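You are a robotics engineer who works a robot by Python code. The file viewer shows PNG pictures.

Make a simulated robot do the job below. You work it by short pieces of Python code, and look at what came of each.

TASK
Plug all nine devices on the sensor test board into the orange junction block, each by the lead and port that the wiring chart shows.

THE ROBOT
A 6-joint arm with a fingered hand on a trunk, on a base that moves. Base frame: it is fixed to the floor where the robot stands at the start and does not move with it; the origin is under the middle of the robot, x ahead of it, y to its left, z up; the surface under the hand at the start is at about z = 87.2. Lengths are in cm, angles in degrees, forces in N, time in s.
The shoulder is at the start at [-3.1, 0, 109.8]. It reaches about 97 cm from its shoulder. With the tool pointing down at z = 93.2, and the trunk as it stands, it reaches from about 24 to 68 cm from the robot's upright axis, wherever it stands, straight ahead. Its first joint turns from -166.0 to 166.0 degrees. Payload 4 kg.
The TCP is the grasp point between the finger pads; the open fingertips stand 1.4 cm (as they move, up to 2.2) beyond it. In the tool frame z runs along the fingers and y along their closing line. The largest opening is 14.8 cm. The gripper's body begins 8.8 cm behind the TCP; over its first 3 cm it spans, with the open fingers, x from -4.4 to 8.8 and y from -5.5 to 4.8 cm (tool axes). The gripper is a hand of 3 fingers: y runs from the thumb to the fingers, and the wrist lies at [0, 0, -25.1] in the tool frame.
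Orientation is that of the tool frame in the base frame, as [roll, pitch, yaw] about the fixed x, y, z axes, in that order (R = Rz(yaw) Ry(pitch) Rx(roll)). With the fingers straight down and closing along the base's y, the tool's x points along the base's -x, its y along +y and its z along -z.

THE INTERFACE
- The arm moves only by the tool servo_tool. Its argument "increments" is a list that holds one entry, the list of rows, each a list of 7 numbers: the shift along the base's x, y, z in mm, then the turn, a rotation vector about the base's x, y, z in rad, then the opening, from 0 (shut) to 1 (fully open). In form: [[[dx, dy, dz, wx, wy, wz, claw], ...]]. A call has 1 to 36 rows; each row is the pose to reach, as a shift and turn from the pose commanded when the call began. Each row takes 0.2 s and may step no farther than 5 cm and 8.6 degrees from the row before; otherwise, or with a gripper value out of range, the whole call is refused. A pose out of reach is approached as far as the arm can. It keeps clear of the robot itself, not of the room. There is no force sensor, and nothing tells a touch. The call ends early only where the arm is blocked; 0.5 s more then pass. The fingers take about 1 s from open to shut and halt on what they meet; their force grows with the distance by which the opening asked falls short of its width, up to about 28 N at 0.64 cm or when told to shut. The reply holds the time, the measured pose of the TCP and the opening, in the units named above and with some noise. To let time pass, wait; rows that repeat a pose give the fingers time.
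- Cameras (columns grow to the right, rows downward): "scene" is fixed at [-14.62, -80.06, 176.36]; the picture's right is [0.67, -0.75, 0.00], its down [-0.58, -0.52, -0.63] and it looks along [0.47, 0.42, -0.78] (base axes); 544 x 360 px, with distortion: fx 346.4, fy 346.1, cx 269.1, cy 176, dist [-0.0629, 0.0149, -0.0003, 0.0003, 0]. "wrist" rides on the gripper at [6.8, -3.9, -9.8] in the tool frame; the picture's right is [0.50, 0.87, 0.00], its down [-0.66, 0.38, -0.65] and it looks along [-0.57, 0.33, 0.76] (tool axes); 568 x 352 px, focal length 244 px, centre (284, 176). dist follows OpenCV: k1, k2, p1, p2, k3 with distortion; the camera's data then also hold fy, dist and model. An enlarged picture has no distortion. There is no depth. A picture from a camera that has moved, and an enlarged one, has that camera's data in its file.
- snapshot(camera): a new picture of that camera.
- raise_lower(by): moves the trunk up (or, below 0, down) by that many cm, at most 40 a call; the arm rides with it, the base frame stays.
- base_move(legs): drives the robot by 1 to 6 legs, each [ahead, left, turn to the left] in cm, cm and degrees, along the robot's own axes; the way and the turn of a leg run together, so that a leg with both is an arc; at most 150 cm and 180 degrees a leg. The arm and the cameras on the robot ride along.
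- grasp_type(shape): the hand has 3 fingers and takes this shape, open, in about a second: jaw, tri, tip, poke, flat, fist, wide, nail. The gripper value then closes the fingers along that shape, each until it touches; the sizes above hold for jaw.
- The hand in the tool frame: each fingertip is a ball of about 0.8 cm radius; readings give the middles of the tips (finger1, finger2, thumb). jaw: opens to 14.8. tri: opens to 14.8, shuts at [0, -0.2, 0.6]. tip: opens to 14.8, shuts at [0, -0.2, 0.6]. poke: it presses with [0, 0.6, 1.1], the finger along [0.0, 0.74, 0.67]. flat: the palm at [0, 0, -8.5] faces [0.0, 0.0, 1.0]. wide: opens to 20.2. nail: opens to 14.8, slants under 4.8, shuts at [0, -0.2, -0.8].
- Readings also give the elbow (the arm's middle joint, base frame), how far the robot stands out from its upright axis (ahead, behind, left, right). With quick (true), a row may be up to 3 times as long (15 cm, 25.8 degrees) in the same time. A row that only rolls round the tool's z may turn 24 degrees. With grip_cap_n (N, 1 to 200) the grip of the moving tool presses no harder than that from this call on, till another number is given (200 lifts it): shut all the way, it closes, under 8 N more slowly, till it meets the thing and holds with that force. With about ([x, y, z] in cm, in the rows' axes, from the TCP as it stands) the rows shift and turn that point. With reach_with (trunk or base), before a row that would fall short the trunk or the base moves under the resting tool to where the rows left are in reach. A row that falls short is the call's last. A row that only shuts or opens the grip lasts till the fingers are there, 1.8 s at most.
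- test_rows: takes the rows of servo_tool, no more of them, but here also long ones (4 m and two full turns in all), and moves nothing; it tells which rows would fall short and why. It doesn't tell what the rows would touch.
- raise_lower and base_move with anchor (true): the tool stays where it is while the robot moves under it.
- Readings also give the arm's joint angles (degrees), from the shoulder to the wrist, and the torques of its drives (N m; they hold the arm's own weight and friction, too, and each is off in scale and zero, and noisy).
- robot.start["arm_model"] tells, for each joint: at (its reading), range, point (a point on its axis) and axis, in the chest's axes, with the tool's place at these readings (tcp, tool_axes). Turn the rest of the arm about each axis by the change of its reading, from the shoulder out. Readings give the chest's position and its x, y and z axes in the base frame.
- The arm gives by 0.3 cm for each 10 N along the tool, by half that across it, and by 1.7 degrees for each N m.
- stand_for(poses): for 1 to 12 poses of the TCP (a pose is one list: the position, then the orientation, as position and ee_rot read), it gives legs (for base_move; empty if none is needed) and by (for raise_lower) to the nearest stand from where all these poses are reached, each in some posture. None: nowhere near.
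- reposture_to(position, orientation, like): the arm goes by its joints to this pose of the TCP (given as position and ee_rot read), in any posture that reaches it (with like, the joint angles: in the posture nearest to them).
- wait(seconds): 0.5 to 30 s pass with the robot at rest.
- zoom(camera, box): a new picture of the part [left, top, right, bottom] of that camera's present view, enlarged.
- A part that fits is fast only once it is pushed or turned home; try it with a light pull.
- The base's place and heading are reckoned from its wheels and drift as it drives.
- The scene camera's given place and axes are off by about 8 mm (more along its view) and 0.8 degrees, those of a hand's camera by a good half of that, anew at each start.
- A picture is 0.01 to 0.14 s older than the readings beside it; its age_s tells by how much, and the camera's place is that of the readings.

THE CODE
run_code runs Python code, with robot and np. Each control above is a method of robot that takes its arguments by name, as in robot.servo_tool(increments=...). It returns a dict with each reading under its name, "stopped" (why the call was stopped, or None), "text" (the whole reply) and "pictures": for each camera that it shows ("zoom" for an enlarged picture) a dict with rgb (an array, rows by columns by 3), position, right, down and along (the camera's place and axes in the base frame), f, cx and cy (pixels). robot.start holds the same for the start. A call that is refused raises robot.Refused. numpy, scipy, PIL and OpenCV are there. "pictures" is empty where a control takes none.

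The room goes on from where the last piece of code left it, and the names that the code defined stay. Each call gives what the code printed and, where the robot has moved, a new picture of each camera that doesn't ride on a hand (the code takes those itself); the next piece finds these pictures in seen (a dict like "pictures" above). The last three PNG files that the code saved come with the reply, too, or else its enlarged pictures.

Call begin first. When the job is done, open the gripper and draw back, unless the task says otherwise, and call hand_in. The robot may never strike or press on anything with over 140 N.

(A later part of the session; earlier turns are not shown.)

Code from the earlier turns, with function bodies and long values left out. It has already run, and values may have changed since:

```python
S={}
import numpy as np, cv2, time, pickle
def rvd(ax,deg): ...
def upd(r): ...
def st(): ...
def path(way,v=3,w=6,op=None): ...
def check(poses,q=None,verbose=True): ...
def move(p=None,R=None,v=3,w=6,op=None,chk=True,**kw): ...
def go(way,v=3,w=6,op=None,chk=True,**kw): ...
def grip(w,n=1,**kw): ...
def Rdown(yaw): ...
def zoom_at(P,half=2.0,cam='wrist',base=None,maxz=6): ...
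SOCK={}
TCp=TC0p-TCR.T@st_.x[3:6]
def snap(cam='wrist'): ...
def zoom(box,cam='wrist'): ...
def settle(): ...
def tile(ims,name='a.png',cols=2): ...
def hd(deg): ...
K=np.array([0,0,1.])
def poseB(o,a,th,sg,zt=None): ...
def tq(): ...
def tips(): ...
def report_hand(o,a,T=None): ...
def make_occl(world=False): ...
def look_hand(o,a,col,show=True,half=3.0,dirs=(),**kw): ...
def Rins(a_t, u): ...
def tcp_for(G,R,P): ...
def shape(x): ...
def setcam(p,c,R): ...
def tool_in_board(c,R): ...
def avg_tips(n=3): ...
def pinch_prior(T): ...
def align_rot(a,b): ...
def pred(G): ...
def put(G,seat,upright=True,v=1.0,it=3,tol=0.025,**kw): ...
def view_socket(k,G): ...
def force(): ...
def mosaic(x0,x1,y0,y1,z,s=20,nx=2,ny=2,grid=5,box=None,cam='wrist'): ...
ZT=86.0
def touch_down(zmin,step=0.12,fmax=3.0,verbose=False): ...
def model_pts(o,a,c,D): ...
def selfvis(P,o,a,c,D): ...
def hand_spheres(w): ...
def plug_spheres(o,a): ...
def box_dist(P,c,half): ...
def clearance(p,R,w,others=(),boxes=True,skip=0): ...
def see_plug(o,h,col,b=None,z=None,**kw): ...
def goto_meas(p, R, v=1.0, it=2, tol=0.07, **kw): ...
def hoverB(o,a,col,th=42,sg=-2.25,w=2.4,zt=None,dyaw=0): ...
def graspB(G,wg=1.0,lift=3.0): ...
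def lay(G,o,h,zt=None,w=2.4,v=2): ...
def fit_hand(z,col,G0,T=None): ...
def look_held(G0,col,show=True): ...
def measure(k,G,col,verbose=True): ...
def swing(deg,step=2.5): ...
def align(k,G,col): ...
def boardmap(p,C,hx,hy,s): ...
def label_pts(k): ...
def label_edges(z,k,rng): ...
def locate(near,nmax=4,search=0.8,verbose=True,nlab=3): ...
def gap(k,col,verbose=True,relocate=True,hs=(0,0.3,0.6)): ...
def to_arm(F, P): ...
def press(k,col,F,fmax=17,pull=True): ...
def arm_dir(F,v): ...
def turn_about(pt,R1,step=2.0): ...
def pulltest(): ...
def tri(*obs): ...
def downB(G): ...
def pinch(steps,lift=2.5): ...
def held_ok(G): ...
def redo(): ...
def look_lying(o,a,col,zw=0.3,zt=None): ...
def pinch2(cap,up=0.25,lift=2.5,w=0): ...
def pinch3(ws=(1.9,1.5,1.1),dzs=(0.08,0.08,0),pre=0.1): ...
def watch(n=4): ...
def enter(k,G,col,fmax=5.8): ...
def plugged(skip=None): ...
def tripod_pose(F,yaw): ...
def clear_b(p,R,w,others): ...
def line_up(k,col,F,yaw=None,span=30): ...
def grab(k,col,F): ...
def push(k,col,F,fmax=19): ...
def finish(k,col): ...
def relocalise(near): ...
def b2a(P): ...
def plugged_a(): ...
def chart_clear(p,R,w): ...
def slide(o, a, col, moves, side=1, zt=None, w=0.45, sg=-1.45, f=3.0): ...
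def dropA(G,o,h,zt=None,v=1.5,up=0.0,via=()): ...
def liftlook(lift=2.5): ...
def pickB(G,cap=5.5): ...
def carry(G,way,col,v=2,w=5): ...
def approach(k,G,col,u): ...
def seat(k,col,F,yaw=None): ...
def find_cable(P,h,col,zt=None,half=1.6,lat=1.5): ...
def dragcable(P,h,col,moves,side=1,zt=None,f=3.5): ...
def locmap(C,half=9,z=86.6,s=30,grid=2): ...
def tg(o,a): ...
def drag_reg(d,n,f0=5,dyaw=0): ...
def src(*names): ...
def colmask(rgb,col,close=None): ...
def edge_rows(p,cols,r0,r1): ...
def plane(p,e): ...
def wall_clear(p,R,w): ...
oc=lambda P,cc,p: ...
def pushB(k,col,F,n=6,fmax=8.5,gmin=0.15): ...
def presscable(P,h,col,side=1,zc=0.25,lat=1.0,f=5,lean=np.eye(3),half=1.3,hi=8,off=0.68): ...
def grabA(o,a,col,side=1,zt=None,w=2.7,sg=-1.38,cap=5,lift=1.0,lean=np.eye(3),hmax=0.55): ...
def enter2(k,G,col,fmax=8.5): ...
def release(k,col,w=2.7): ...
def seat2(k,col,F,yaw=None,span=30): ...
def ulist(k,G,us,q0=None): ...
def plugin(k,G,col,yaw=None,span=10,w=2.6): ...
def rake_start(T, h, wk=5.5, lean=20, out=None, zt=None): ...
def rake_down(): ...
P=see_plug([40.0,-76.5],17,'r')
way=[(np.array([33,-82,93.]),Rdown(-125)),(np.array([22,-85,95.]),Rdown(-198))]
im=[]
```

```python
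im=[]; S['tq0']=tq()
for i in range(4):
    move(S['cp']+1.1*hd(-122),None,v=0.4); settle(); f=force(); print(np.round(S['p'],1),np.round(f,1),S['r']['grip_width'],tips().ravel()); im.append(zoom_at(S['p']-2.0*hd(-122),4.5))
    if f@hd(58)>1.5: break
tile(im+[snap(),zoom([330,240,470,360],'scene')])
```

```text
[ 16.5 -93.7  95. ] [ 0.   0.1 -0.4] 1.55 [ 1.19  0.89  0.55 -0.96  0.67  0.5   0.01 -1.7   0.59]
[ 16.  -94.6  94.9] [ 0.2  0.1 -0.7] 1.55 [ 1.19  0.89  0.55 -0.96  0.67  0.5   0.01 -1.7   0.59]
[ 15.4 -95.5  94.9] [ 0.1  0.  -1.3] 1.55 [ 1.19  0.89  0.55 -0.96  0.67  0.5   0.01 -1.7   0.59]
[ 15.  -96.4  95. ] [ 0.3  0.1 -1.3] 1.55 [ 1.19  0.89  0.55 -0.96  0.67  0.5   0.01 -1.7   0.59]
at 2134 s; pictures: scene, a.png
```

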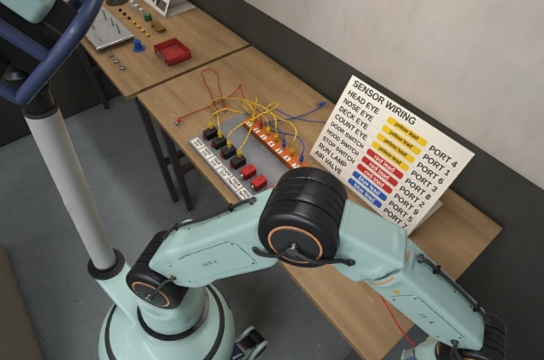

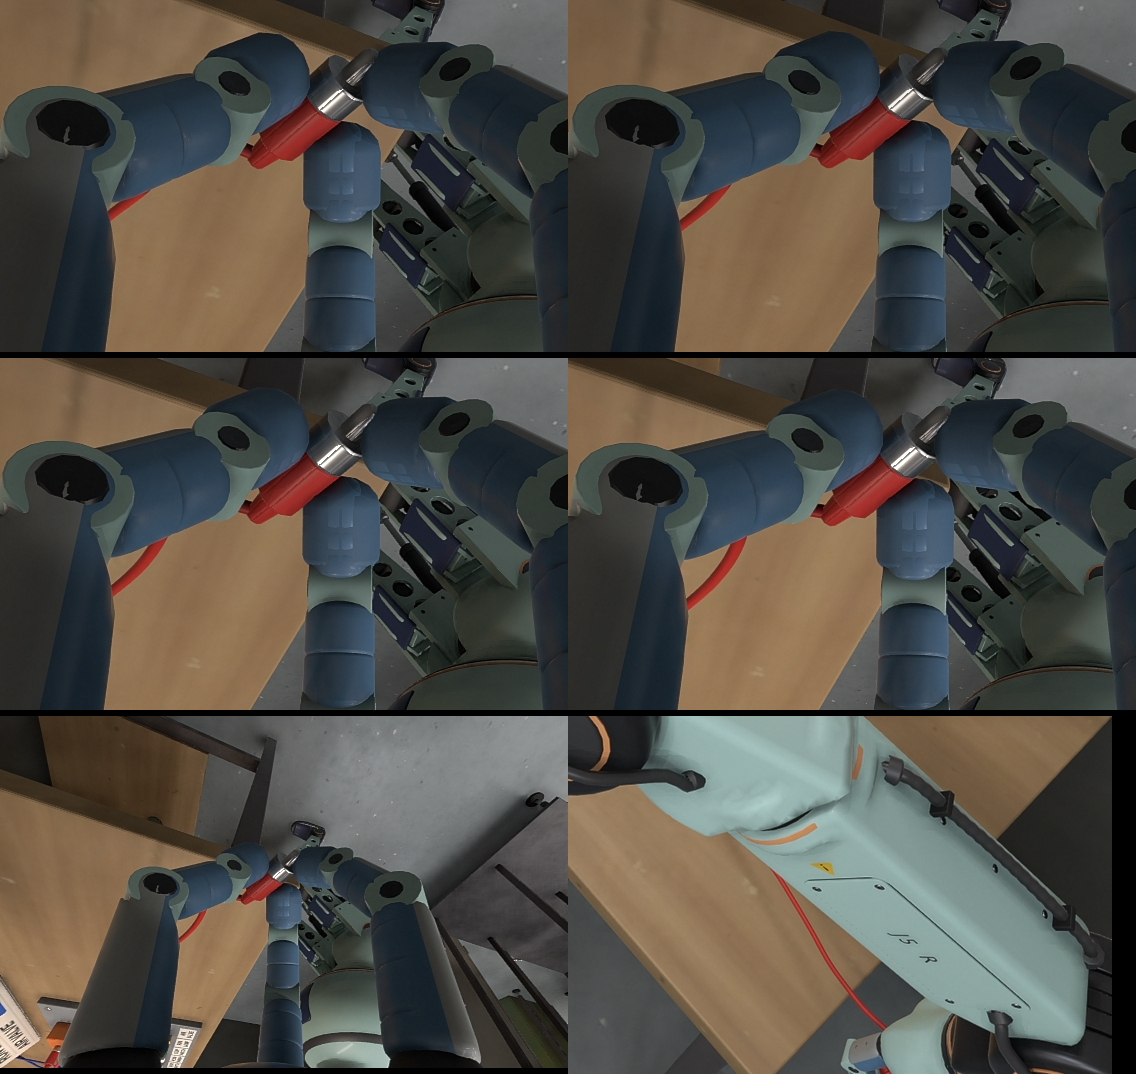

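```python
im=[]; S['tq0']=tq()
for i in range(4):
    move(S['cp']+0.9*hd(-122),None,v=0.3); settle(); f=force(); print(np.round(S['p'],1),np.round(f,1),S['r']['grip_width'],tips().ravel()); im.append(zoom_at(S['p']-2.0*hd(-122),4.5))
    if f@hd(58)>0.9: break
tile(im)
```

```text
[ 14.4 -97.2  95. ] [ 0.1  0.  -0.6] 1.55 [ 1.19  0.89  0.55 -0.96  0.67  0.5   0.01 -1.7   0.59]
[ 13.9 -98.   95.1] [ 0.2  0.2 -0.7] 1.49 [ 1.19  0.89  0.55 -1.09  0.62  0.41  0.01 -1.7   0.59]
[ 13.4 -98.8  95. ] [ 0.5  0.6 -1.1] 1.49 [ 1.19  0.89  0.55 -1.02  0.74  0.48  0.01 -1.7   0.59]
[ 12.9 -99.5  94.9] [ 0.  -0.3 -1.3] 1.01 [ 0.75  0.52  0.41 -0.94  0.54  0.44  0.   -1.21  0.51]
at 2142 s; pictures: scene, a.png
```

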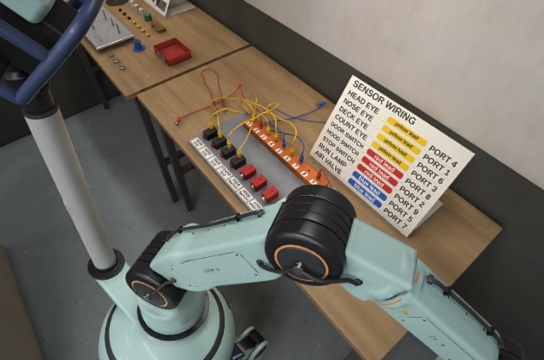

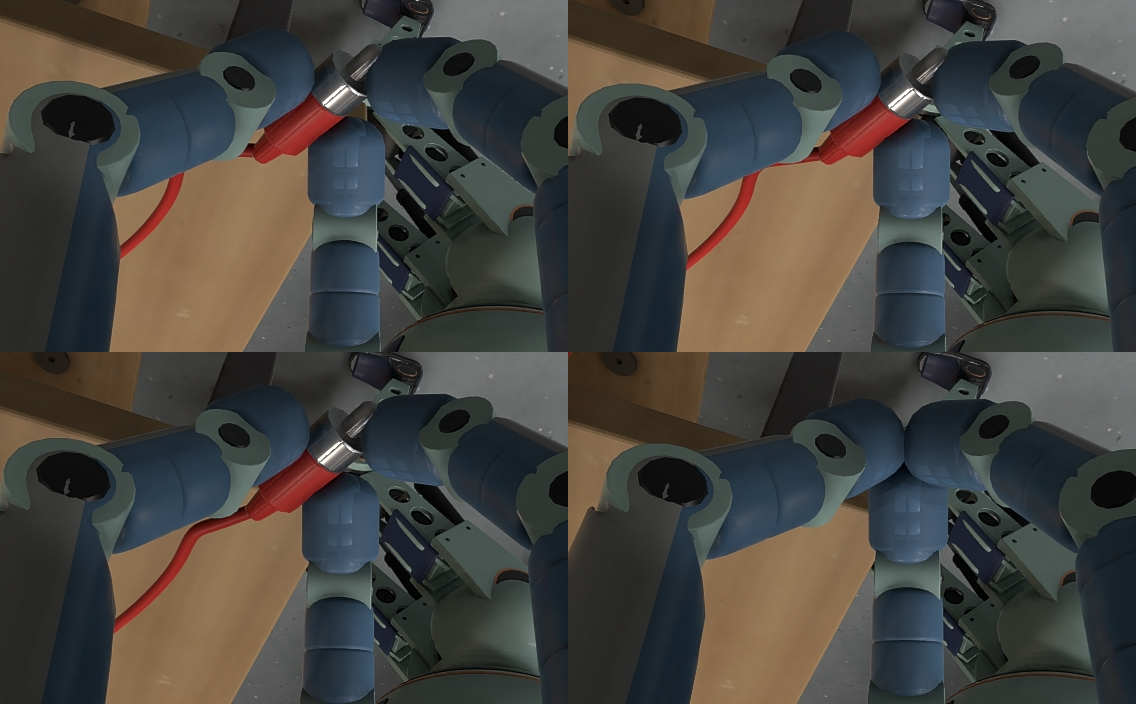

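```python
move(S['cp']+[4,4,10],None,v=2,op=6)
go([([22,-86,108],Rdown(-100)),([27,-78,112],Rdown(-20)),([28,-74,114],rvd([0,1,0],5)@Rdown(50))],op=14.8,w=8); settle()
m=mosaic(12,54,-102,-46,86.6,s=18,nx=2,ny=2,grid=2); m.save('m.png'); tile([snap(),zoom([290,180,510,360],'scene')])
```

```text
at 2154 s; pictures: scene, m.png, a.png
```

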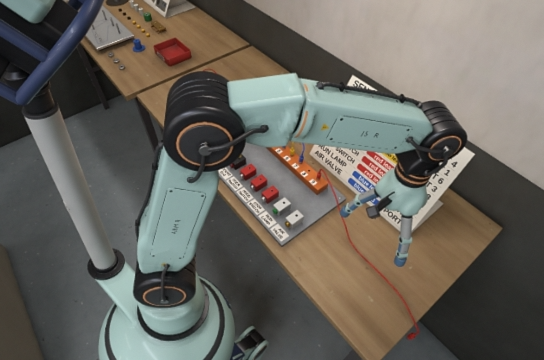

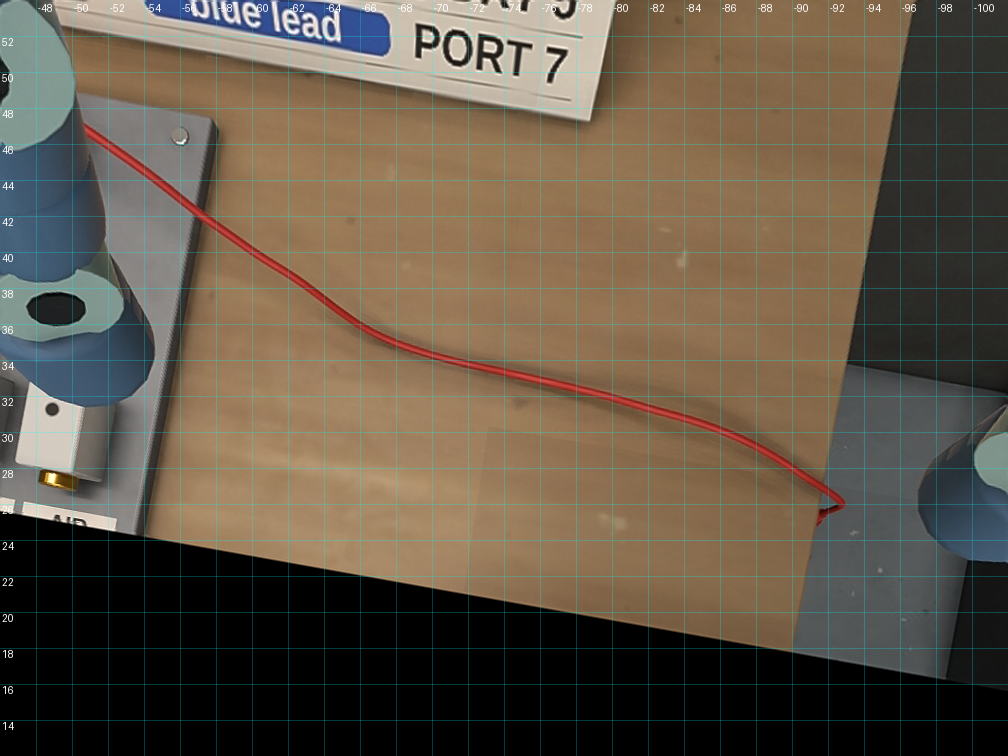

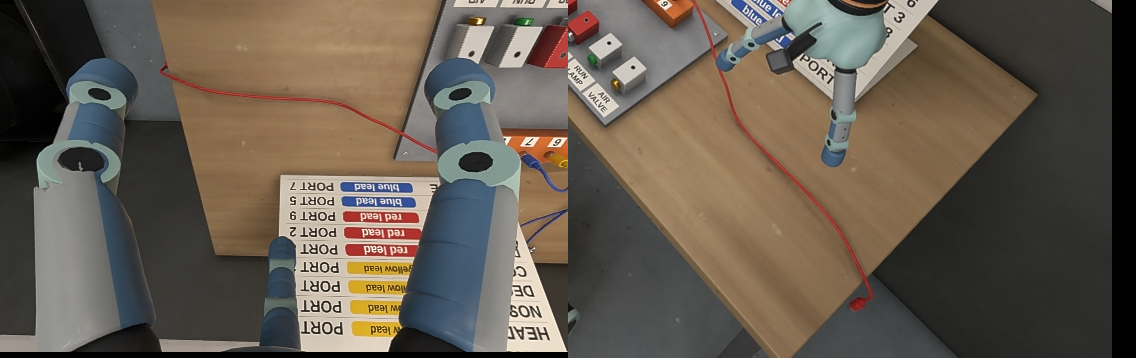

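```python
def sight_cable(P,h,col,yaw,lat=1.2,half=1.3):
    # look from within the cable's own vertical plane, so that its height makes no sideways error
    R=Rdown(yaw); P=np.array([P[0],P[1],ZT]); c=R@TCp; n=hd(h+90); p=P+[0,0,6]-(c@n)*n
    move(p,R,op=6,w=8,grip_cap_n=200); settle(); C,h,z=find_cable(P,h,col,ZT,half=half,lat=lat); return C,h,z
def press_at(C,h,side,f=6,ztop=2.6):
    R=Rdown(h+90*side); T=C-R@np.array([0,0.68,0.6]); T[2]=ZT+ztop+1
    move(T+[0,0,1.5],R,op=1.1,v=1.5); goto_meas(T,R,v=0.6,it=2); settle()
    print('touch',touch_down(ZT+1.1,step=0.15,fmax=f),S['p']); Tt=S['p']+tips()@S['R'].T; print('lat off',np.round((Tt[:2]-C)@hd(h+90),2)); S['hc']=h
move([30,-78,104],Rdown(-12),op=6,w=8)
C,h,z=sight_cable([31.9,-79.5],78,'r',-12); press_at(C,h,-1); tile([z,zoom_at(S['p']-[0,0,1.2],2.5)])
```

```text
cable [ 31.77 -79.47  86.25] 71.9 1733
touch True [ 31.23 -79.33  87.7 ]
lat off [-0.05 -0.03]
at 2171 s; pictures: scene, a.png
```

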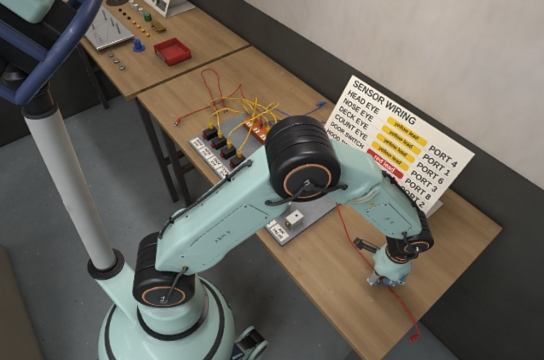

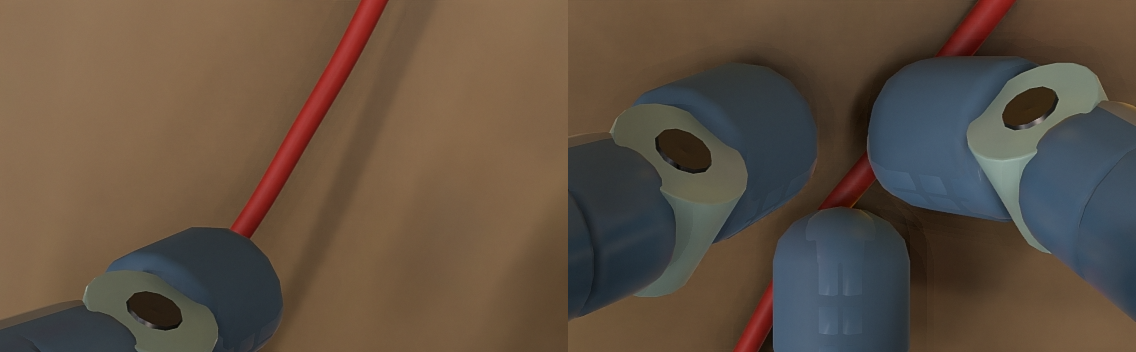

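```python
im=[]
for i in range(3):
    drag_reg(hd(S['hc']+3*i)[:2]*6,10,f0=6,dyaw=3); im.append(zoom([300,220,460,350],'scene'))
tile(im+[snap()])
```

```text
drag [ 32.96 -73.77  87.86] [-2.2 -6.3  8.7]
drag [ 34.56 -67.93  87.83] [-1.2 -3.6  6.6]
drag [ 35.95 -61.94  87.79] [-0.5 -2.8  5.8]
at 2194 s; pictures: scene, a.png
```

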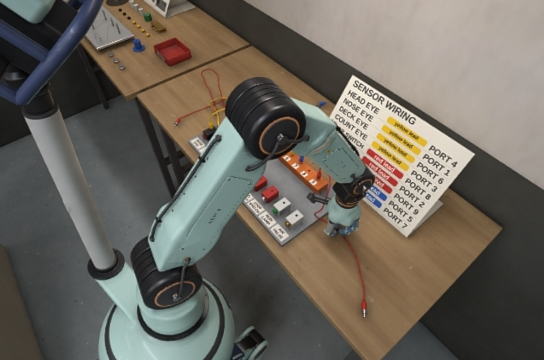

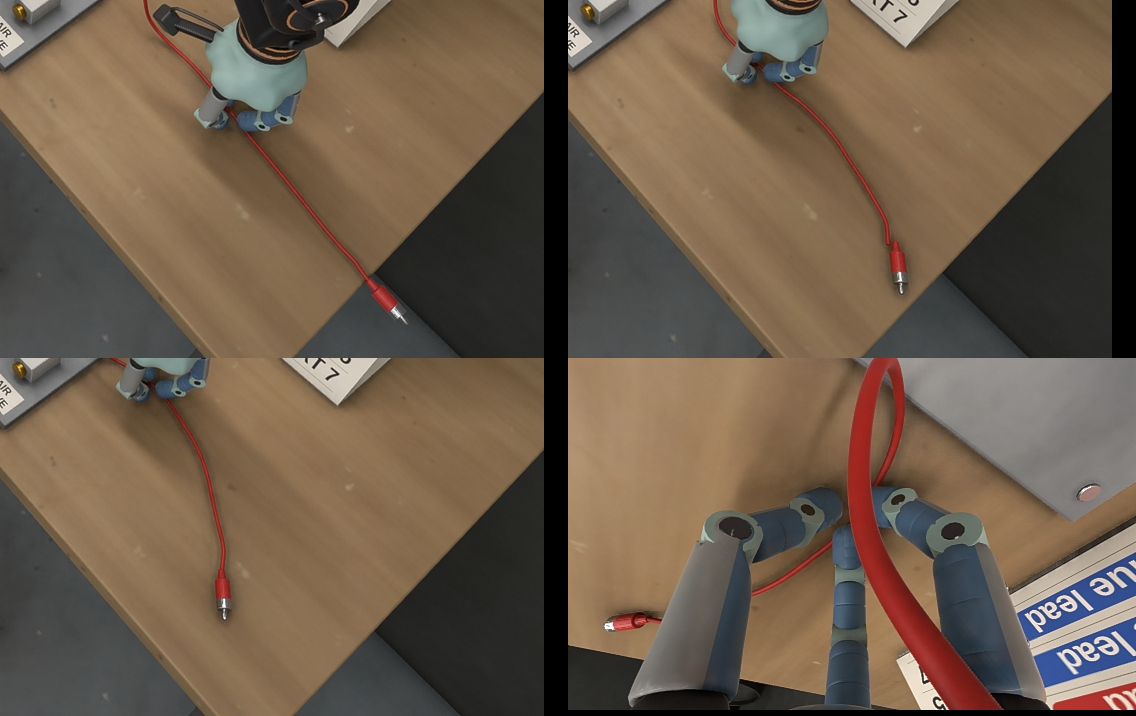

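```python
s0=zoom([290,150,380,240],'scene')
move(S['cp']+[0,0,1.2],None,v=0.25); move(S['cp']+[0,-7,1.5],None,v=0.8); s1=zoom([290,160,410,330],'scene'); b1=snap(); move(S['cp']+[0,-3,12],None,v=1.5)
move([28,-72,112],rvd([0,1,0],5)@Rdown(50),op=14.8,w=8); upd(robot.wait(seconds=2)); settle()
m=mosaic(12,54,-96,-44,86.6,s=18,nx=2,ny=2,grid=2); m.save('m.png'); tile([s0,s1,b1,zoom([280,160,440,340],'scene')])
```

```text
at 2205 s; pictures: scene, m.png, a.png
```

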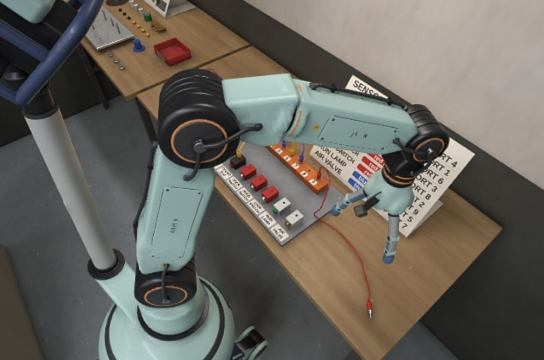

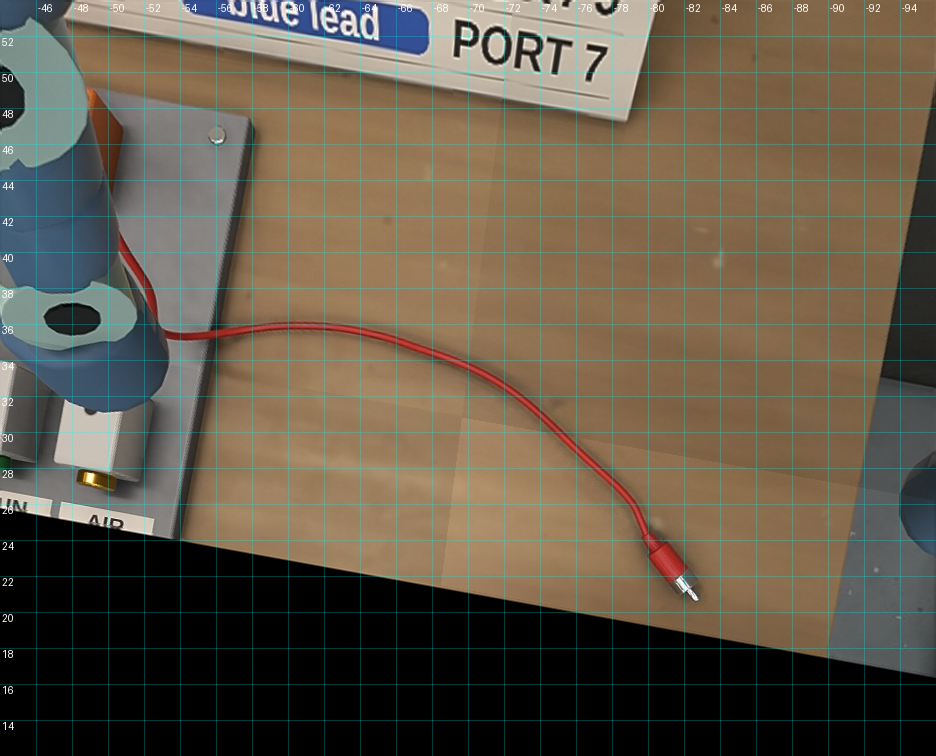

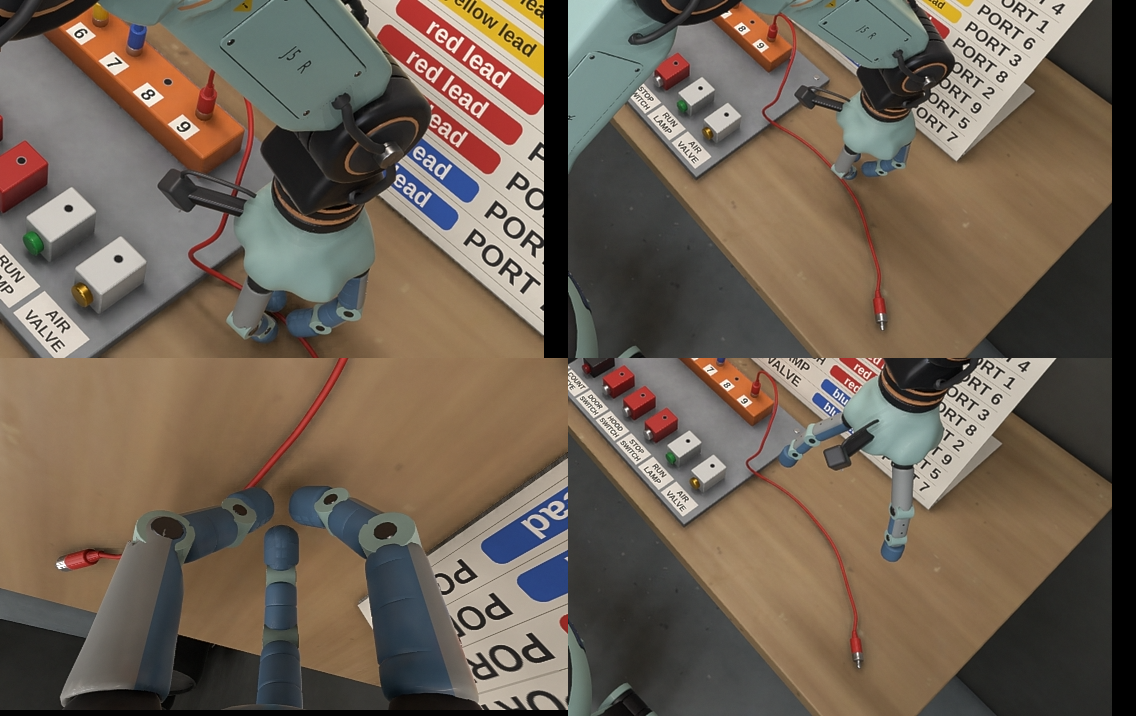

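```python
P=see_plug([21.4,-82.3],-145,'r'); p,R=poseB(P['o'],P['a'],39,-2.15); move(p+[0,0,11],R,op=3,w=8)
G=hoverB(P['o'],P['a'],'r',th=39,sg=-2.15); G=pickB(G); tile([G['im0'],G['im'],G['b']])
ulist('D7',G,[110,125,140,155])
```

```text
plug [ 21.4  -82.19  86.67] head -140.8 inl 99 117
lying [ 21.45 -82.15  86.68] head -140.5 az -0.0 inl 50 51
lying [ 21.34 -82.2   86.68] head -140.7 az -0.01 inl 83 89
touch True rel [-0.05  0.14 -0.04] dz -0.08 [ 0.7 -0.5  2.6]
pinch 1.47 [ 1.41  0.62  0.44 -1.34  0.67  0.52  0.01 -1.09  0.48]
   up 1.37 [ 1.31  0.47  0.52 -1.24  0.44  0.57 -0.06 -1.03  0.39]
inl 50 53 spread 0.03 plug o [ 0.1   -0.639  2.402] a [ 0.031 -0.589  0.807] tilt 36.2 | tips s [-2.136 -2.156 -1.399] dist [1.294 1.292 1.507]
   held: s -2.15 off 0.21 colour 1.00
110 plugs 4.11 blk 0.62 chart 20.5 q [-32.  20.   0. 123. -52.  54. 142.] 0.0
125 plugs 4.36 blk 0.62 chart 21.35 q [-32.  16.   0. 130. -63.  47. 141.] 0.0
140 plugs 6.45 blk 0.62 chart 21.71 q [-31.  13.   0. 138. -78.  40. 141.] 0.0
155 plugs 9.36 blk 0.62 chart 21.97 q [-28.   9.   0. 144. -97.  33. 143.] 0.0
at 2220 s; pictures: scene, a.png
```

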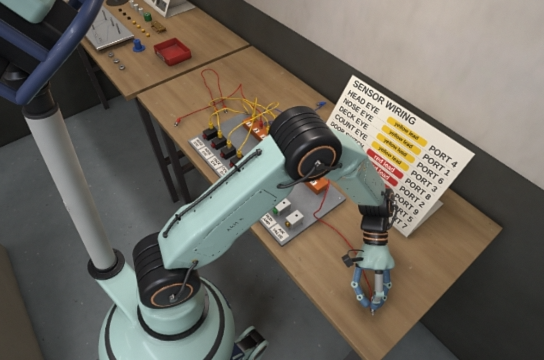

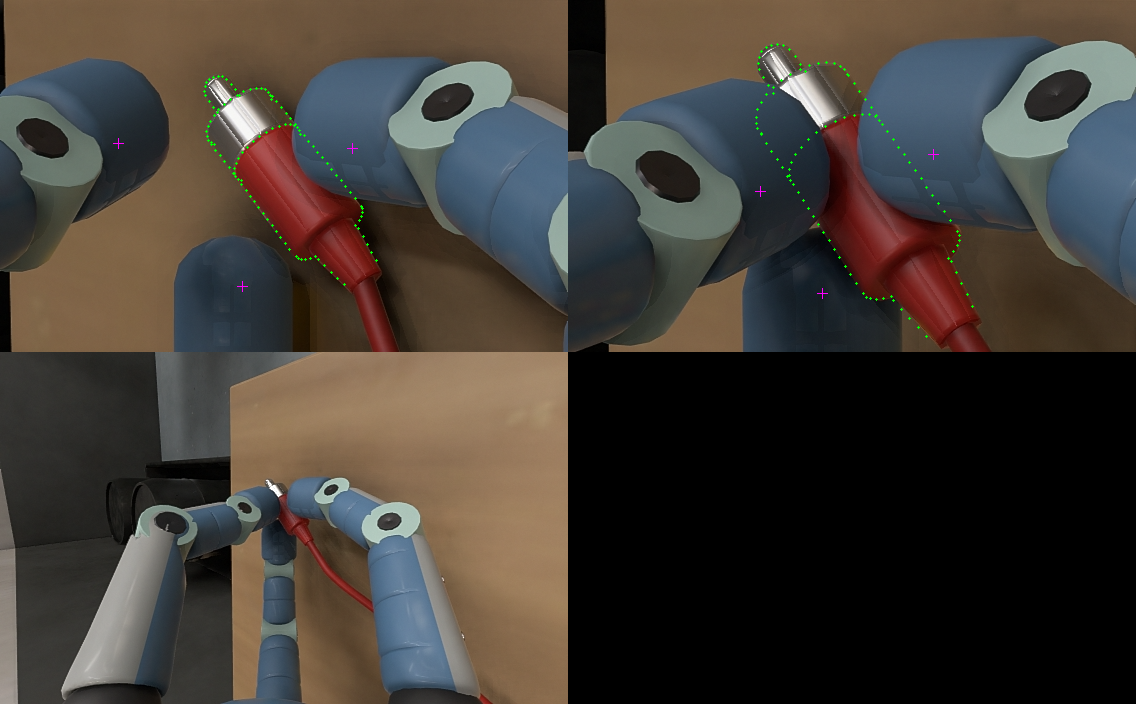

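```python
u=135; R=Rins(G['a'],u); D=b2a(SOCK['D7'])
way=[(np.array([22,-76,96.]),rvd(K,-35)@S['cR']),(np.array([27,-62,102.]),Rdown(-45)),(np.array([31,-48,103.]),Rdown(-55)),(tcp_for(G,R,D+[0,0,7]),R)]
ps=path(way,2,5,None); print(check(ps,verbose=False),min(min(clearance(q[0],q[1],1.1,plugged_a()).values()) for q in ps))
G=carry(G,way,'r'); tile([G['im'],G['b'],zoom([250,130,420,300],'scene')])
```

```text
(np.float64(3.100903278658508e-08), np.float64(10.824192305581363), array([-32.818,   4.049,   0.   , 133.132, -60.965,  47.794, 125.254])) 7.32
  tilt 36 49 52   held: s -2.16 off 0.23 colour 1.00
  tilt 38 46 53   held: s -2.14 off 0.22 colour 1.00
  tilt 39 46 49   held: s -2.14 off 0.22 colour 0.92
  tilt 38 49 54   held: s -2.14 off 0.22 colour 1.00
at 2232 s; pictures: scene, a.png
```

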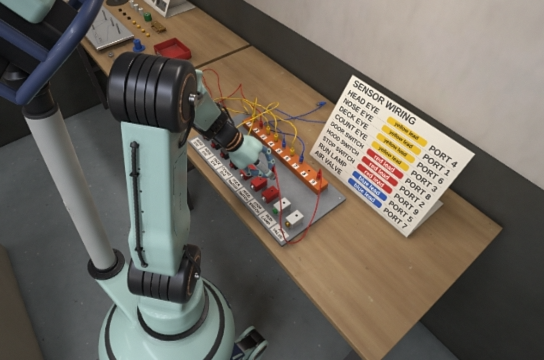

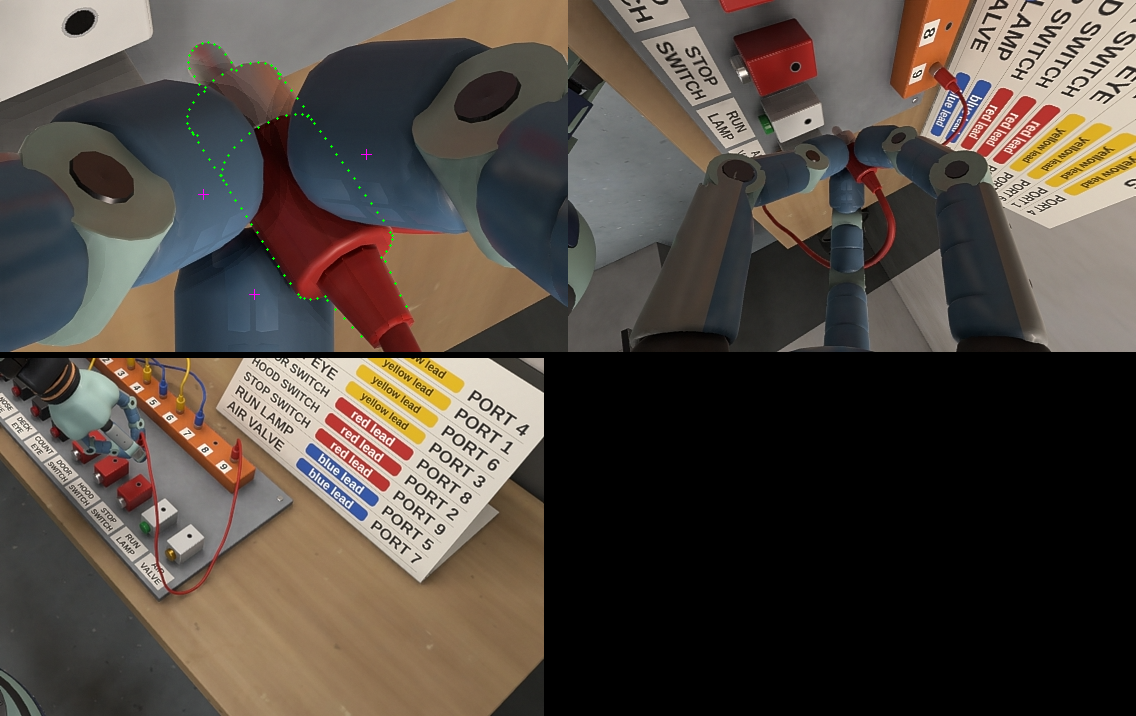

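```python
G=approach('D7',G,'r',u); im0=G['im']; F=enter2('D7',G,'r',fmax=9.5); tile([im0,F['im'],snap()])
```

```text
rings ['D7', 'D6', 'P8'] labels ['D7', 'D8', 'D6', 'P8', 'P9'] 114 rot [ 0.   -0.05 -0.09] shift [-0.01 -0.06  0.04] res 0.3
inl 48 51 spread 0.0 plug o [ 0.121 -0.67   2.374] a [ 0.041 -0.606  0.794] tilt 37.4 | tips s [-2.115 -2.161 -1.419] dist [1.294 1.292 1.373]
  seat [ 0.057 -0.172  2.896] tip [ 0.056 -0.174  2.146] axis [-0.002 -0.004 -1.   ]
rings ['D7', 'D6', 'P8'] labels ['D7', 'D8', 'D6', 'P8', 'P7'] 97 rot [ 0.05 -0.01 -0.17] shift [-0.06 -0.03  0.07] res 0.4
inl 46 55 spread 0.01 plug o [ 0.117 -0.662  2.389] a [ 0.039 -0.603  0.797] tilt 37.2 | tips s [-2.126 -2.167 -1.432] dist [1.296 1.293 1.383]
  seat [ 0.041 -0.016  2.04 ] tip [ 0.041 -0.021  1.29 ] axis [-0.    -0.007 -1.   ]
rings ['D7', 'D6', 'P8'] labels ['D7', 'D6', 'P8', 'P7'] 89 rot [ 0.02 -0.   -0.14] shift [-0.06 -0.01  0.06] res 0.4
inl 44 52 spread 0.01 plug o [ 0.145 -0.685  2.367] a [ 0.051 -0.615  0.787] tilt 38.1 | tips s [-2.104 -2.177 -1.41 ] dist [1.295 1.293 1.373]
  seat [-0.022  0.109  1.381] tip [-0.023  0.119  0.631] axis [-0.001  0.013 -1.   ]
   held: s -2.14 off 0.22 colour 1.00
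start [-0.06  0.07] 1.17
   [0.   0.02] 0.9 [ 1.1 -0.4 -0. ]
   [0.04 0.02] 0.74 [ 0.5 -0.2  2. ]
   [0.02 0.04] 0.71 [ 1.  -0.4  2.8]
   [-0.03  0.11] 0.51 [ 0.9 -0.7  1.7]
   [ 0.05 -0.13] 0.38 [ 0.3 -0.2  3.7]
   [-0.11 -0.07] 0.2 [ 0.8 -0.6  3.4]
rings ['D6', 'P8'] labels ['D7', 'D6', 'D9', 'P8', 'P7'] 109 rot [-0.1  -0.07 -0.07] shift [-0.05 -0.01  0.07] res 0.3
gap D7 [ 0.08 -0.1   0.71] axis [-0.09  0.12 -0.99] inl 48 51 [(0.4, 16), (0.58, 33), (0.71, 48), (0.71, 47)]
[ 1.1 -0.8  3.9] gap 0.70 [-0.1   0.11] 50 tipz [2.34 2.51 1.23] s 1.73 w 1.11
[ 1.2 -0.8  3.3] gap 0.69 [-0.08  0.1 ] 45 tipz [2.23 2.4  1.12] s 1.63 w 1.15
[ 0.2 -0.   3.9] gap 0.69 [-0.09  0.09] 33 tipz [2.04 2.06 0.93] s 1.36 w 1.13
at 2246 s; pictures: scene, a.png
```

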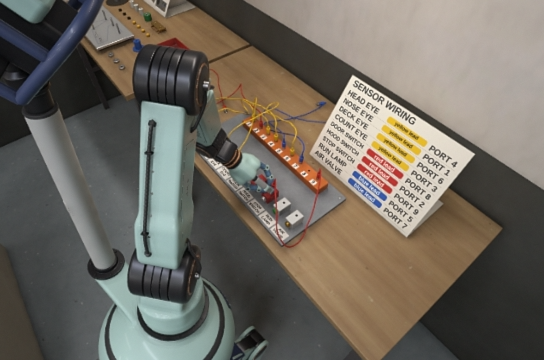

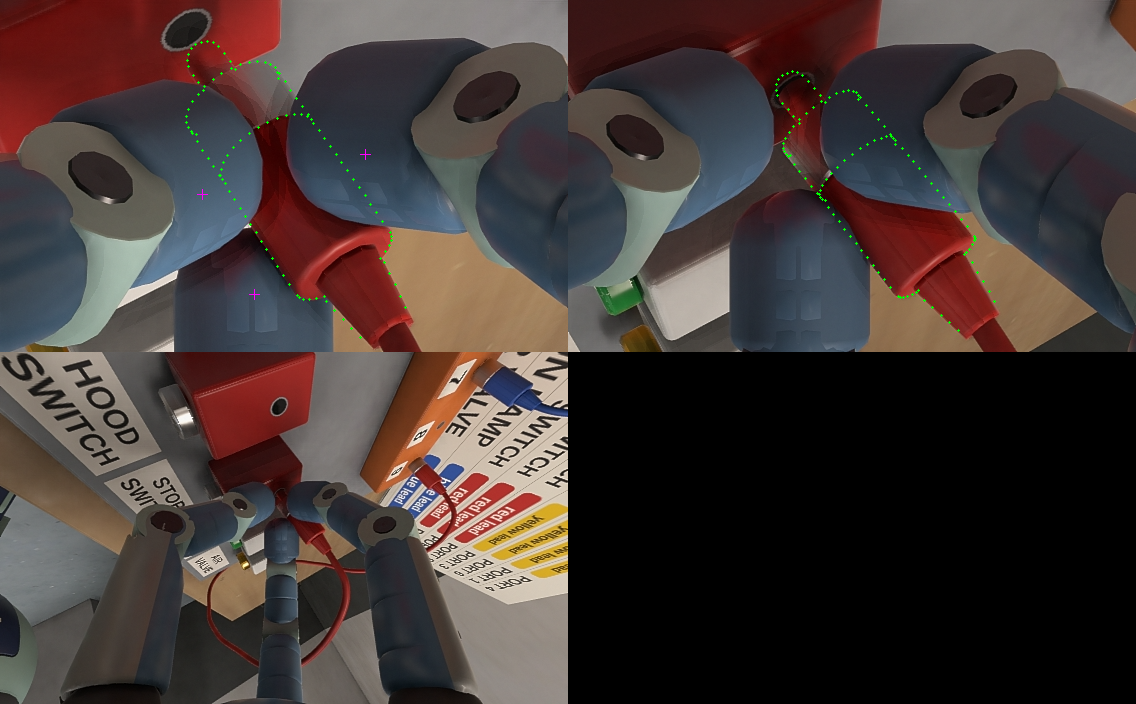

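```python
F=gap('D7','r',hs=(0.5,0.7)); report_hand(F['ot'],F['at']); T=tips(); m=(T[0]+T[1])/2; d=m-F['ot']; print('mid off',d-(d@F['at'])*F['at'], T, np.round(force(),1)); src('report_hand')
```

```text
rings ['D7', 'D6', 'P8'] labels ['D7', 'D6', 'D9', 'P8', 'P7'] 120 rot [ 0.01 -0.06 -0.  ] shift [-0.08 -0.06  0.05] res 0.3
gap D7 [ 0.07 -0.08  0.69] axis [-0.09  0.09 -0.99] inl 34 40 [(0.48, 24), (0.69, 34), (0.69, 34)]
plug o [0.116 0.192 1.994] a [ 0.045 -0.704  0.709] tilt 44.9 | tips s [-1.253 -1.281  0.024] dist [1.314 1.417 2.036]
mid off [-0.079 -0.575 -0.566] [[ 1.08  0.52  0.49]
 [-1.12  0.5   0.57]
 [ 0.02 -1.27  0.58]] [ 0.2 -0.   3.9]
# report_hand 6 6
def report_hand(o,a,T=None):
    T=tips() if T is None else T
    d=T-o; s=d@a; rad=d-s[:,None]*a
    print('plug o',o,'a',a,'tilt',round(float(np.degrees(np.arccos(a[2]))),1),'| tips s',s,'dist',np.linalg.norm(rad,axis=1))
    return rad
at 2246 s; pictures: 5191_zoom.png, 5192_zoom.png, 5193_zoom.png
```

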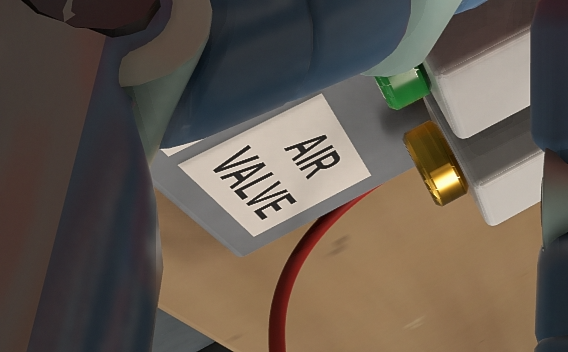

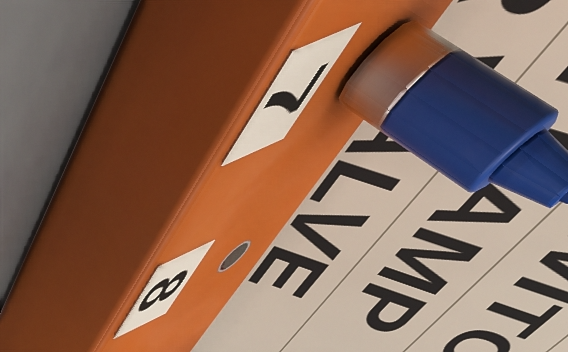

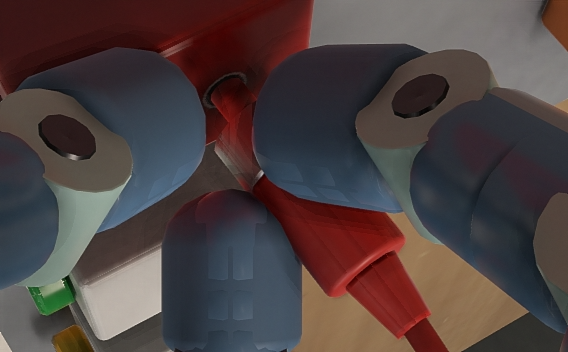

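```python
move(S['cp']+[0,0,0.25],None,v=0.2); grip(2.8,6,grip_cap_n=200); move(S['cp']+[0,0,0.8],None,v=0.3); settle(); F=gap('D7','r',hs=(0.5,0.7)); im0=F['im']
if F['gap']<0.78 and F['a'][2]<-0.97 and F['nin']>45: F=line_up('D7','r',F,yaw=-68,span=0)
tile([im0,F['im'],snap()])
```

```text
rings ['D7', 'D8', 'D6', 'P8'] labels ['D7', 'D6', 'D9', 'P8', 'P7'] 111 rot [-0.06  0.03 -0.06] shift [-0.1   0.05  0.09] res 0.5
gap D7 [ 0.12 -0.16  0.7 ] axis [-0.14  0.18 -0.97] inl 80 89 [(0.65, 31), (0.64, 79), (0.7, 79), (0.7, 80)]
yaw -68 clear 0.5
rings ['D8', 'D6'] labels ['D8', 'D6', 'P8', 'P9'] 78 rot [-0.12 -0.04  0.02] shift [ 0.04 -0.18  0.09] res 0.5
gap D7 [ 0.12 -0.26  0.56] axis [-0.15  0.33 -0.93] inl 79 89 [(0.87, 18), (0.58, 16), (0.56, 79), (0.56, 78)]
   in tool [-0.08  0.32  0.76] [ 0.05 -0.14  0.99]
at 2255 s; pictures: scene, a.png
```

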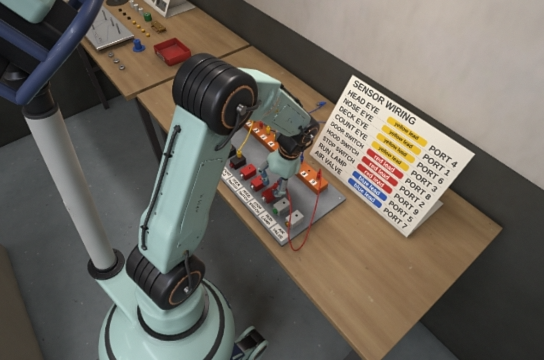

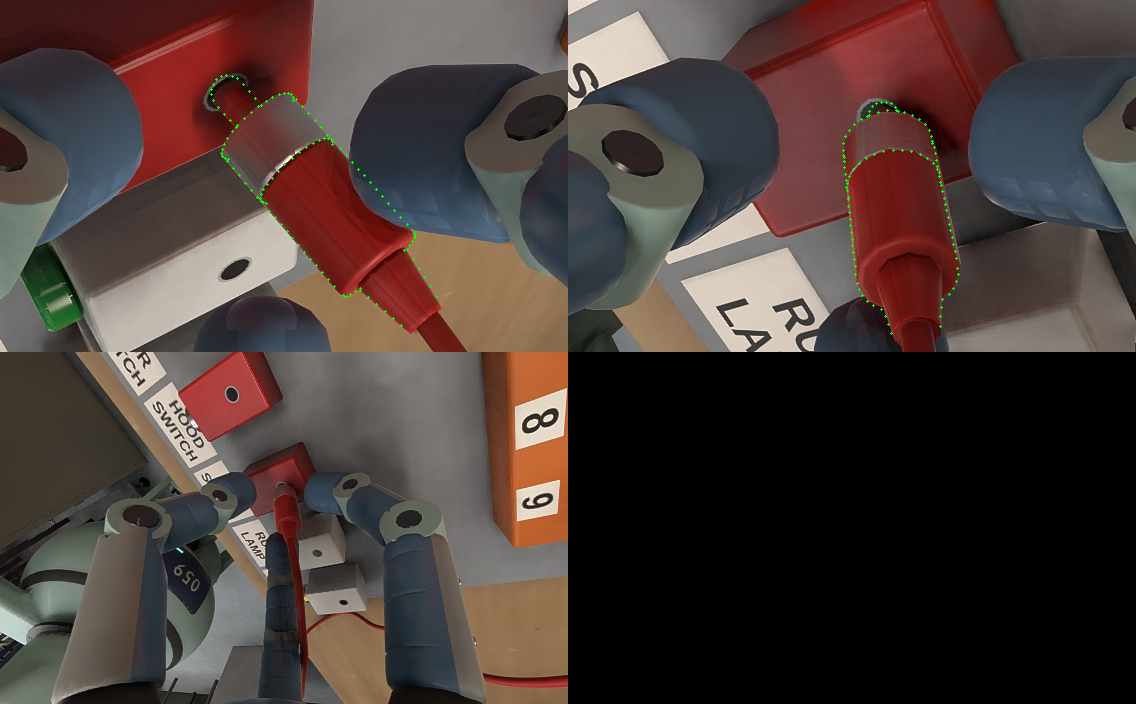

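```python
src('grab'); src('push'); src('finish'); print(F)
im=snap('wrist') if False else None
```

```text
91, 212.378],
       [282.07 , 219.031],
       [283.246, 225.565],
       [283.934, 232.237],
       [285.128, 238.946],
       [286.084, 245.772],
       [286.054, 252.794],
       [287.028, 259.807],
       [288.012, 266.917],
       [288.261, 274.203],
       [276.231, 155.097],
       [276.125, 161.384],
       [276.277, 167.728],
       [277.183, 174.079],
       [280.834, 180.235],
       [281.012, 186.838],
       [297.432, 123.177],
       [298.196, 128.888],
       [298.97 , 134.671],
       [302.48 , 140.164],
       [304.513, 145.931],
       [309.674, 291.151],
       [312.358, 299.37 ],
       [314.15 , 308.061],
       [317.403, 316.382],
       [320.236, 325.014],
       [323.12 , 333.79 ],
       [325.233, 150.137],
       [334.616, 150.877],
       [343.792, 151.321],
       [351.629, 155.286],
       [358.663, 159.239],
       [365.251, 163.362],
       [368.863, 169.712],
       [371.809, 176.004],
       [372.768, 182.856],
       [373.363, 190.29 ],
       [368.434, 196.295],
       [365.052, 203.289],
       [357.132, 206.437],
       [352.379, 214.184],
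       [344.269, 217.731],
       [335.099, 217.9  ],
       [326.634, 220.961],
       [317.748, 221.049],
       [308.918, 220.839],
       [300.988, 217.66 ],
       [293.355, 214.662],
       [288.161, 208.765],
       [282.489, 203.922],
       [278.342, 197.722],
       [280.368, 190.179],
       [280.798, 183.53 ],
       [282.521, 176.671],
       [287.064, 170.648],
       [292.19 , 164.46 ],
       [298.601, 158.533],
       [306.994, 154.898],
       [315.811, 151.593],
       [319.112, 111.656],
       [328.086, 110.697],
       [336.844, 111.927],
       [344.654, 115.231],
       [351.402, 119.473],
       [358.075, 123.524],
       [361.433, 130.126],
       [364.617, 136.47 ],
       [366.87 , 143.514],
       [362.672, 150.08 ],
       [361.454, 157.222],
       [356.676, 163.02 ],
       [352.191, 169.651],
       [344.778, 173.35 ],
       [336.371, 174.667],
       [328.96 , 178.529],
       [320.908, 182.795],
       [312.331, 180.094],
       [304.06 , 179.619],
       [296.579, 176.705],
       [289.946, 172.93 ],
       [284.115, 168.55 ],
       [277.394, 164.561],
       [276.569, 157.035],
       [276.006, 150.322],
       [276.888, 143.713],
       [278.933, 137.151],
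       [282.81 , 131.007],
       [287.64 , 124.921],
       [293.951, 119.516],
       [301.494, 115.074],
       [310.187, 112.791],
       [339.76 , 243.116],
       [349.979, 243.234],
       [359.791, 244.282],
       [368.56 , 247.412],
       [376.488, 250.854],
       [383.79 , 254.775],
       [388.953, 260.662],
       [391.039, 267.804],
       [389.964, 274.847],
       [388.445, 281.461],
       [385.369, 287.917],
       [379.904, 293.279],
       [374.266, 299.201],
       [367.551, 305.137],
       [358.912, 308.637],
       [350.106, 312.969],
       [340.304, 313.693],
       [330.803, 310.157],
       [321.133, 313.589],
       [313.168, 308.667],
       [305.642, 305.319],
       [298.847, 301.517],
       [295.922, 294.684],
       [292.506, 289.332],
       [289.233, 283.377],
       [288.34 , 276.141],
       [291.69 , 269.235],
       [298.725, 264.599],
       [304.287, 258.517],
       [311.015, 252.191],
       [319.813, 247.834],
       [329.471, 244.433],
       [332.261, 110.267],
       [328.622, 105.581],
       [323.937, 102.193],
       [317.843, 104.218],
       [313.289, 103.182],
       [307.63 , 102.456],
       [305.727, 108.227],
       [303.221, 111.913],
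       [300.518, 116.053]]), array([ True,  True,  True,  True,  True,  True,  True,  True,  True,  True,  True,  True, False, False, False,  True, False,  True, False, False, False,
       False, False, False, False, False,  True,  True,  True, False, False,  True,  True,  True,  True,  True,  True,  True,  True,  True,  True,  True,
        True,  True,  True, False, False, False, False, False, False, False, False, False, False,  True,  True,  True,  True,  True,  True,  True,  True,
        True,  True,  True,  True, False, False, False, False, False, False, False, False, False, False, False, False, False, False, False,  True,  True,
        True,  True,  True,  True,  True,  True,  True,  True,  True,  True,  True,  True,  True,  True, False, False, False, False, False, False, False,
       False, False, False, False, False, False, False, False,  True,  True,  True,  True,  True,  True,  True,  True,  True, False, False, False, False,
       False, False, False,  True,  True,  True,  True,  True,  True, False, False, False, False, False, False,  True,  True,  True, False,  True,  True,
       False, False, False, False, False, False, False, False, False, False, False, False, False, False, False, False]), array([ True,  True,  True,  True,  True,  True,  True,  True,  True,  True,  True,  True,  True,  True,  True,  True,  True,  True, False, False, False,
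       False, False, False, False, False,  True,  True,  True,  True,  True,  True,  True,  True,  True,  True,  True,  True,  True,  True,  True,  True,
        True,  True,  True, False,  True, False, False, False, False, False, False, False, False,  True,  True,  True,  True,  True,  True,  True,  True,
        True,  True,  True,  True, False, False, False, False, False, False, False, False, False, False, False, False, False, False,  True,  True,  True,
        True,  True,  True,  True,  True,  True,  True,  True,  True,  True,  True,  True,  True,  True,  True, False, False, False, False, False, False,
       False, False, False, False, False, False, False, False,  True,  True,  True,  True,  True,  True,  True,  True,  True, False, False, False, False,
       False, False, False,  True,  True,  True,  True,  True,  True, False, False, False, False, False, False,  True,  True,  True,  True,  True,  True,
       False, False, False, False, False, False, False, False, False, False, False, False, False, False, False, False]))], 'im': <PIL.Image.Image image mode=RGB size=568x352 at 0x7F217EC26850>, 'z': {'position': array([ 39.864, -35.22 , 103.231]), 'right': array([ 0.768, -0.597, -0.231]), 'down': array([-0.376, -0.712,  0.593]), 'along': array([-0.519, -0.368, -0.772]), 'f': 975.8, 'cx': 320.8, 'cy': 282.6, 'age_s': 0.05, 'rgb': array([[[232, 217, 203],
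        [232, 217, 203],
        [235, 221, 208],
        ...,
        [ 91,  86,  83],
        [ 90,  86,  83],
        [ 91,  85,  84]],

       [[233, 218, 203],
        [234, 219, 205],
        [234, 220, 206],
        ...,
        [ 90,  85,  83],
        [ 92,  87,  85],
        [ 92,  86,  84]],

       [[233, 218, 204],
        [234, 219, 205],
        [234, 220, 206],
        ...,
        [ 88,  82,  80],
        [ 90,  84,  82],
        [ 91,  85,  82]],

       ...,

       [[ 42,  44,  33],
        [ 38,  38,  28],
        [ 35,  36,  27],
        ...,
        [111, 100,  94],
        [122, 114, 108],
        [ 54,  50,  47]],

       [[ 38,  39,  28],
        [ 34,  34,  25],
        [ 34,  34,  26],
        ...,
        [109,  99,  93],
        [122, 115, 110],
        [ 54,  49,  46]],

       [[ 36,  37,  26],
        [ 36,  36,  27],
        [ 34,  35,  26],
        ...,
        [110, 101,  96],
        [125, 117, 113],
        [ 56,  51,  48]]], shape=(352, 568, 3), dtype=uint8), 'tp': array([ 32.95, -40.32,  93.43]), 'tR': array([[ 0.925,  0.353, -0.138],
       [ 0.374, -0.909,  0.183],
       [-0.061, -0.221, -0.973]]), 'raw': (array([ 39.16, -36.14, 103.05]), array([[ 0.768, -0.6  , -0.223],
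       [-0.382, -0.709,  0.593],
       [-0.514, -0.371, -0.774]]))}, 'gap': np.float64(0.5577998272165416), 'ot': array([0.01 , 0.032, 2.737]), 'at': array([ 0.046, -0.145,  0.988]), 'tp': array([ 33.332, -39.675,  93.286]), 'tR': array([[ 0.923,  0.356, -0.143],
       [ 0.378, -0.907,  0.184],
       [-0.064, -0.224, -0.972]]), 'mp': array([ 32.95, -40.32,  93.43]), 'mR': array([[ 0.925,  0.353, -0.138],
       [ 0.374, -0.909,  0.183],
       [-0.061, -0.221, -0.973]])}
at 2255 s; pictures: none, as the robot has not moved
```

```python
src('grab'); src('push'); src('finish')
```

```text
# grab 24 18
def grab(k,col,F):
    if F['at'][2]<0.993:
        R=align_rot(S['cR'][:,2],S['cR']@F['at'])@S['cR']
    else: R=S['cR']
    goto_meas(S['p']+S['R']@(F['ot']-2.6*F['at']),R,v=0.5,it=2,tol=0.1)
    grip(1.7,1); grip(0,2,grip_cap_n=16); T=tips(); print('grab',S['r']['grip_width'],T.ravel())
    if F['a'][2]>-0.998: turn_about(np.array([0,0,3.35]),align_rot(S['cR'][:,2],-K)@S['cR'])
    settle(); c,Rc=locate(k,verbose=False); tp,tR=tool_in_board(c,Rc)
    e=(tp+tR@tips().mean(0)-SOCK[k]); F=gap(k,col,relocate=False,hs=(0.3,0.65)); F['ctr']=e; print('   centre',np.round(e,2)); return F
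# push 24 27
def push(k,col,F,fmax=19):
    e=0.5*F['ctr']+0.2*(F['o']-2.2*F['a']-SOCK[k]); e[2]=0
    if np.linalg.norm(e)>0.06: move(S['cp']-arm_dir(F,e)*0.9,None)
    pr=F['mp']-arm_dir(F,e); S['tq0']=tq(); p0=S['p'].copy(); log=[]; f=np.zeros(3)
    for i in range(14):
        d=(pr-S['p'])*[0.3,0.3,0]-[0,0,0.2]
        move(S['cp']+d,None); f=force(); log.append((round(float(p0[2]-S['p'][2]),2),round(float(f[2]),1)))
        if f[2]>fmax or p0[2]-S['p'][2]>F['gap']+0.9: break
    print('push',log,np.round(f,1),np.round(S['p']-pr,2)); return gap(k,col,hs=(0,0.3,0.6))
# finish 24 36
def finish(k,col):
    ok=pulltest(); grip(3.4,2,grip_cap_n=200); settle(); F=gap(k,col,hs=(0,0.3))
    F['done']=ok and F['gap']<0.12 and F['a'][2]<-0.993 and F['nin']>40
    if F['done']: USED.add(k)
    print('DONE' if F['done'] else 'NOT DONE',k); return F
at 2255 s; pictures: none, as the robot has not moved
```

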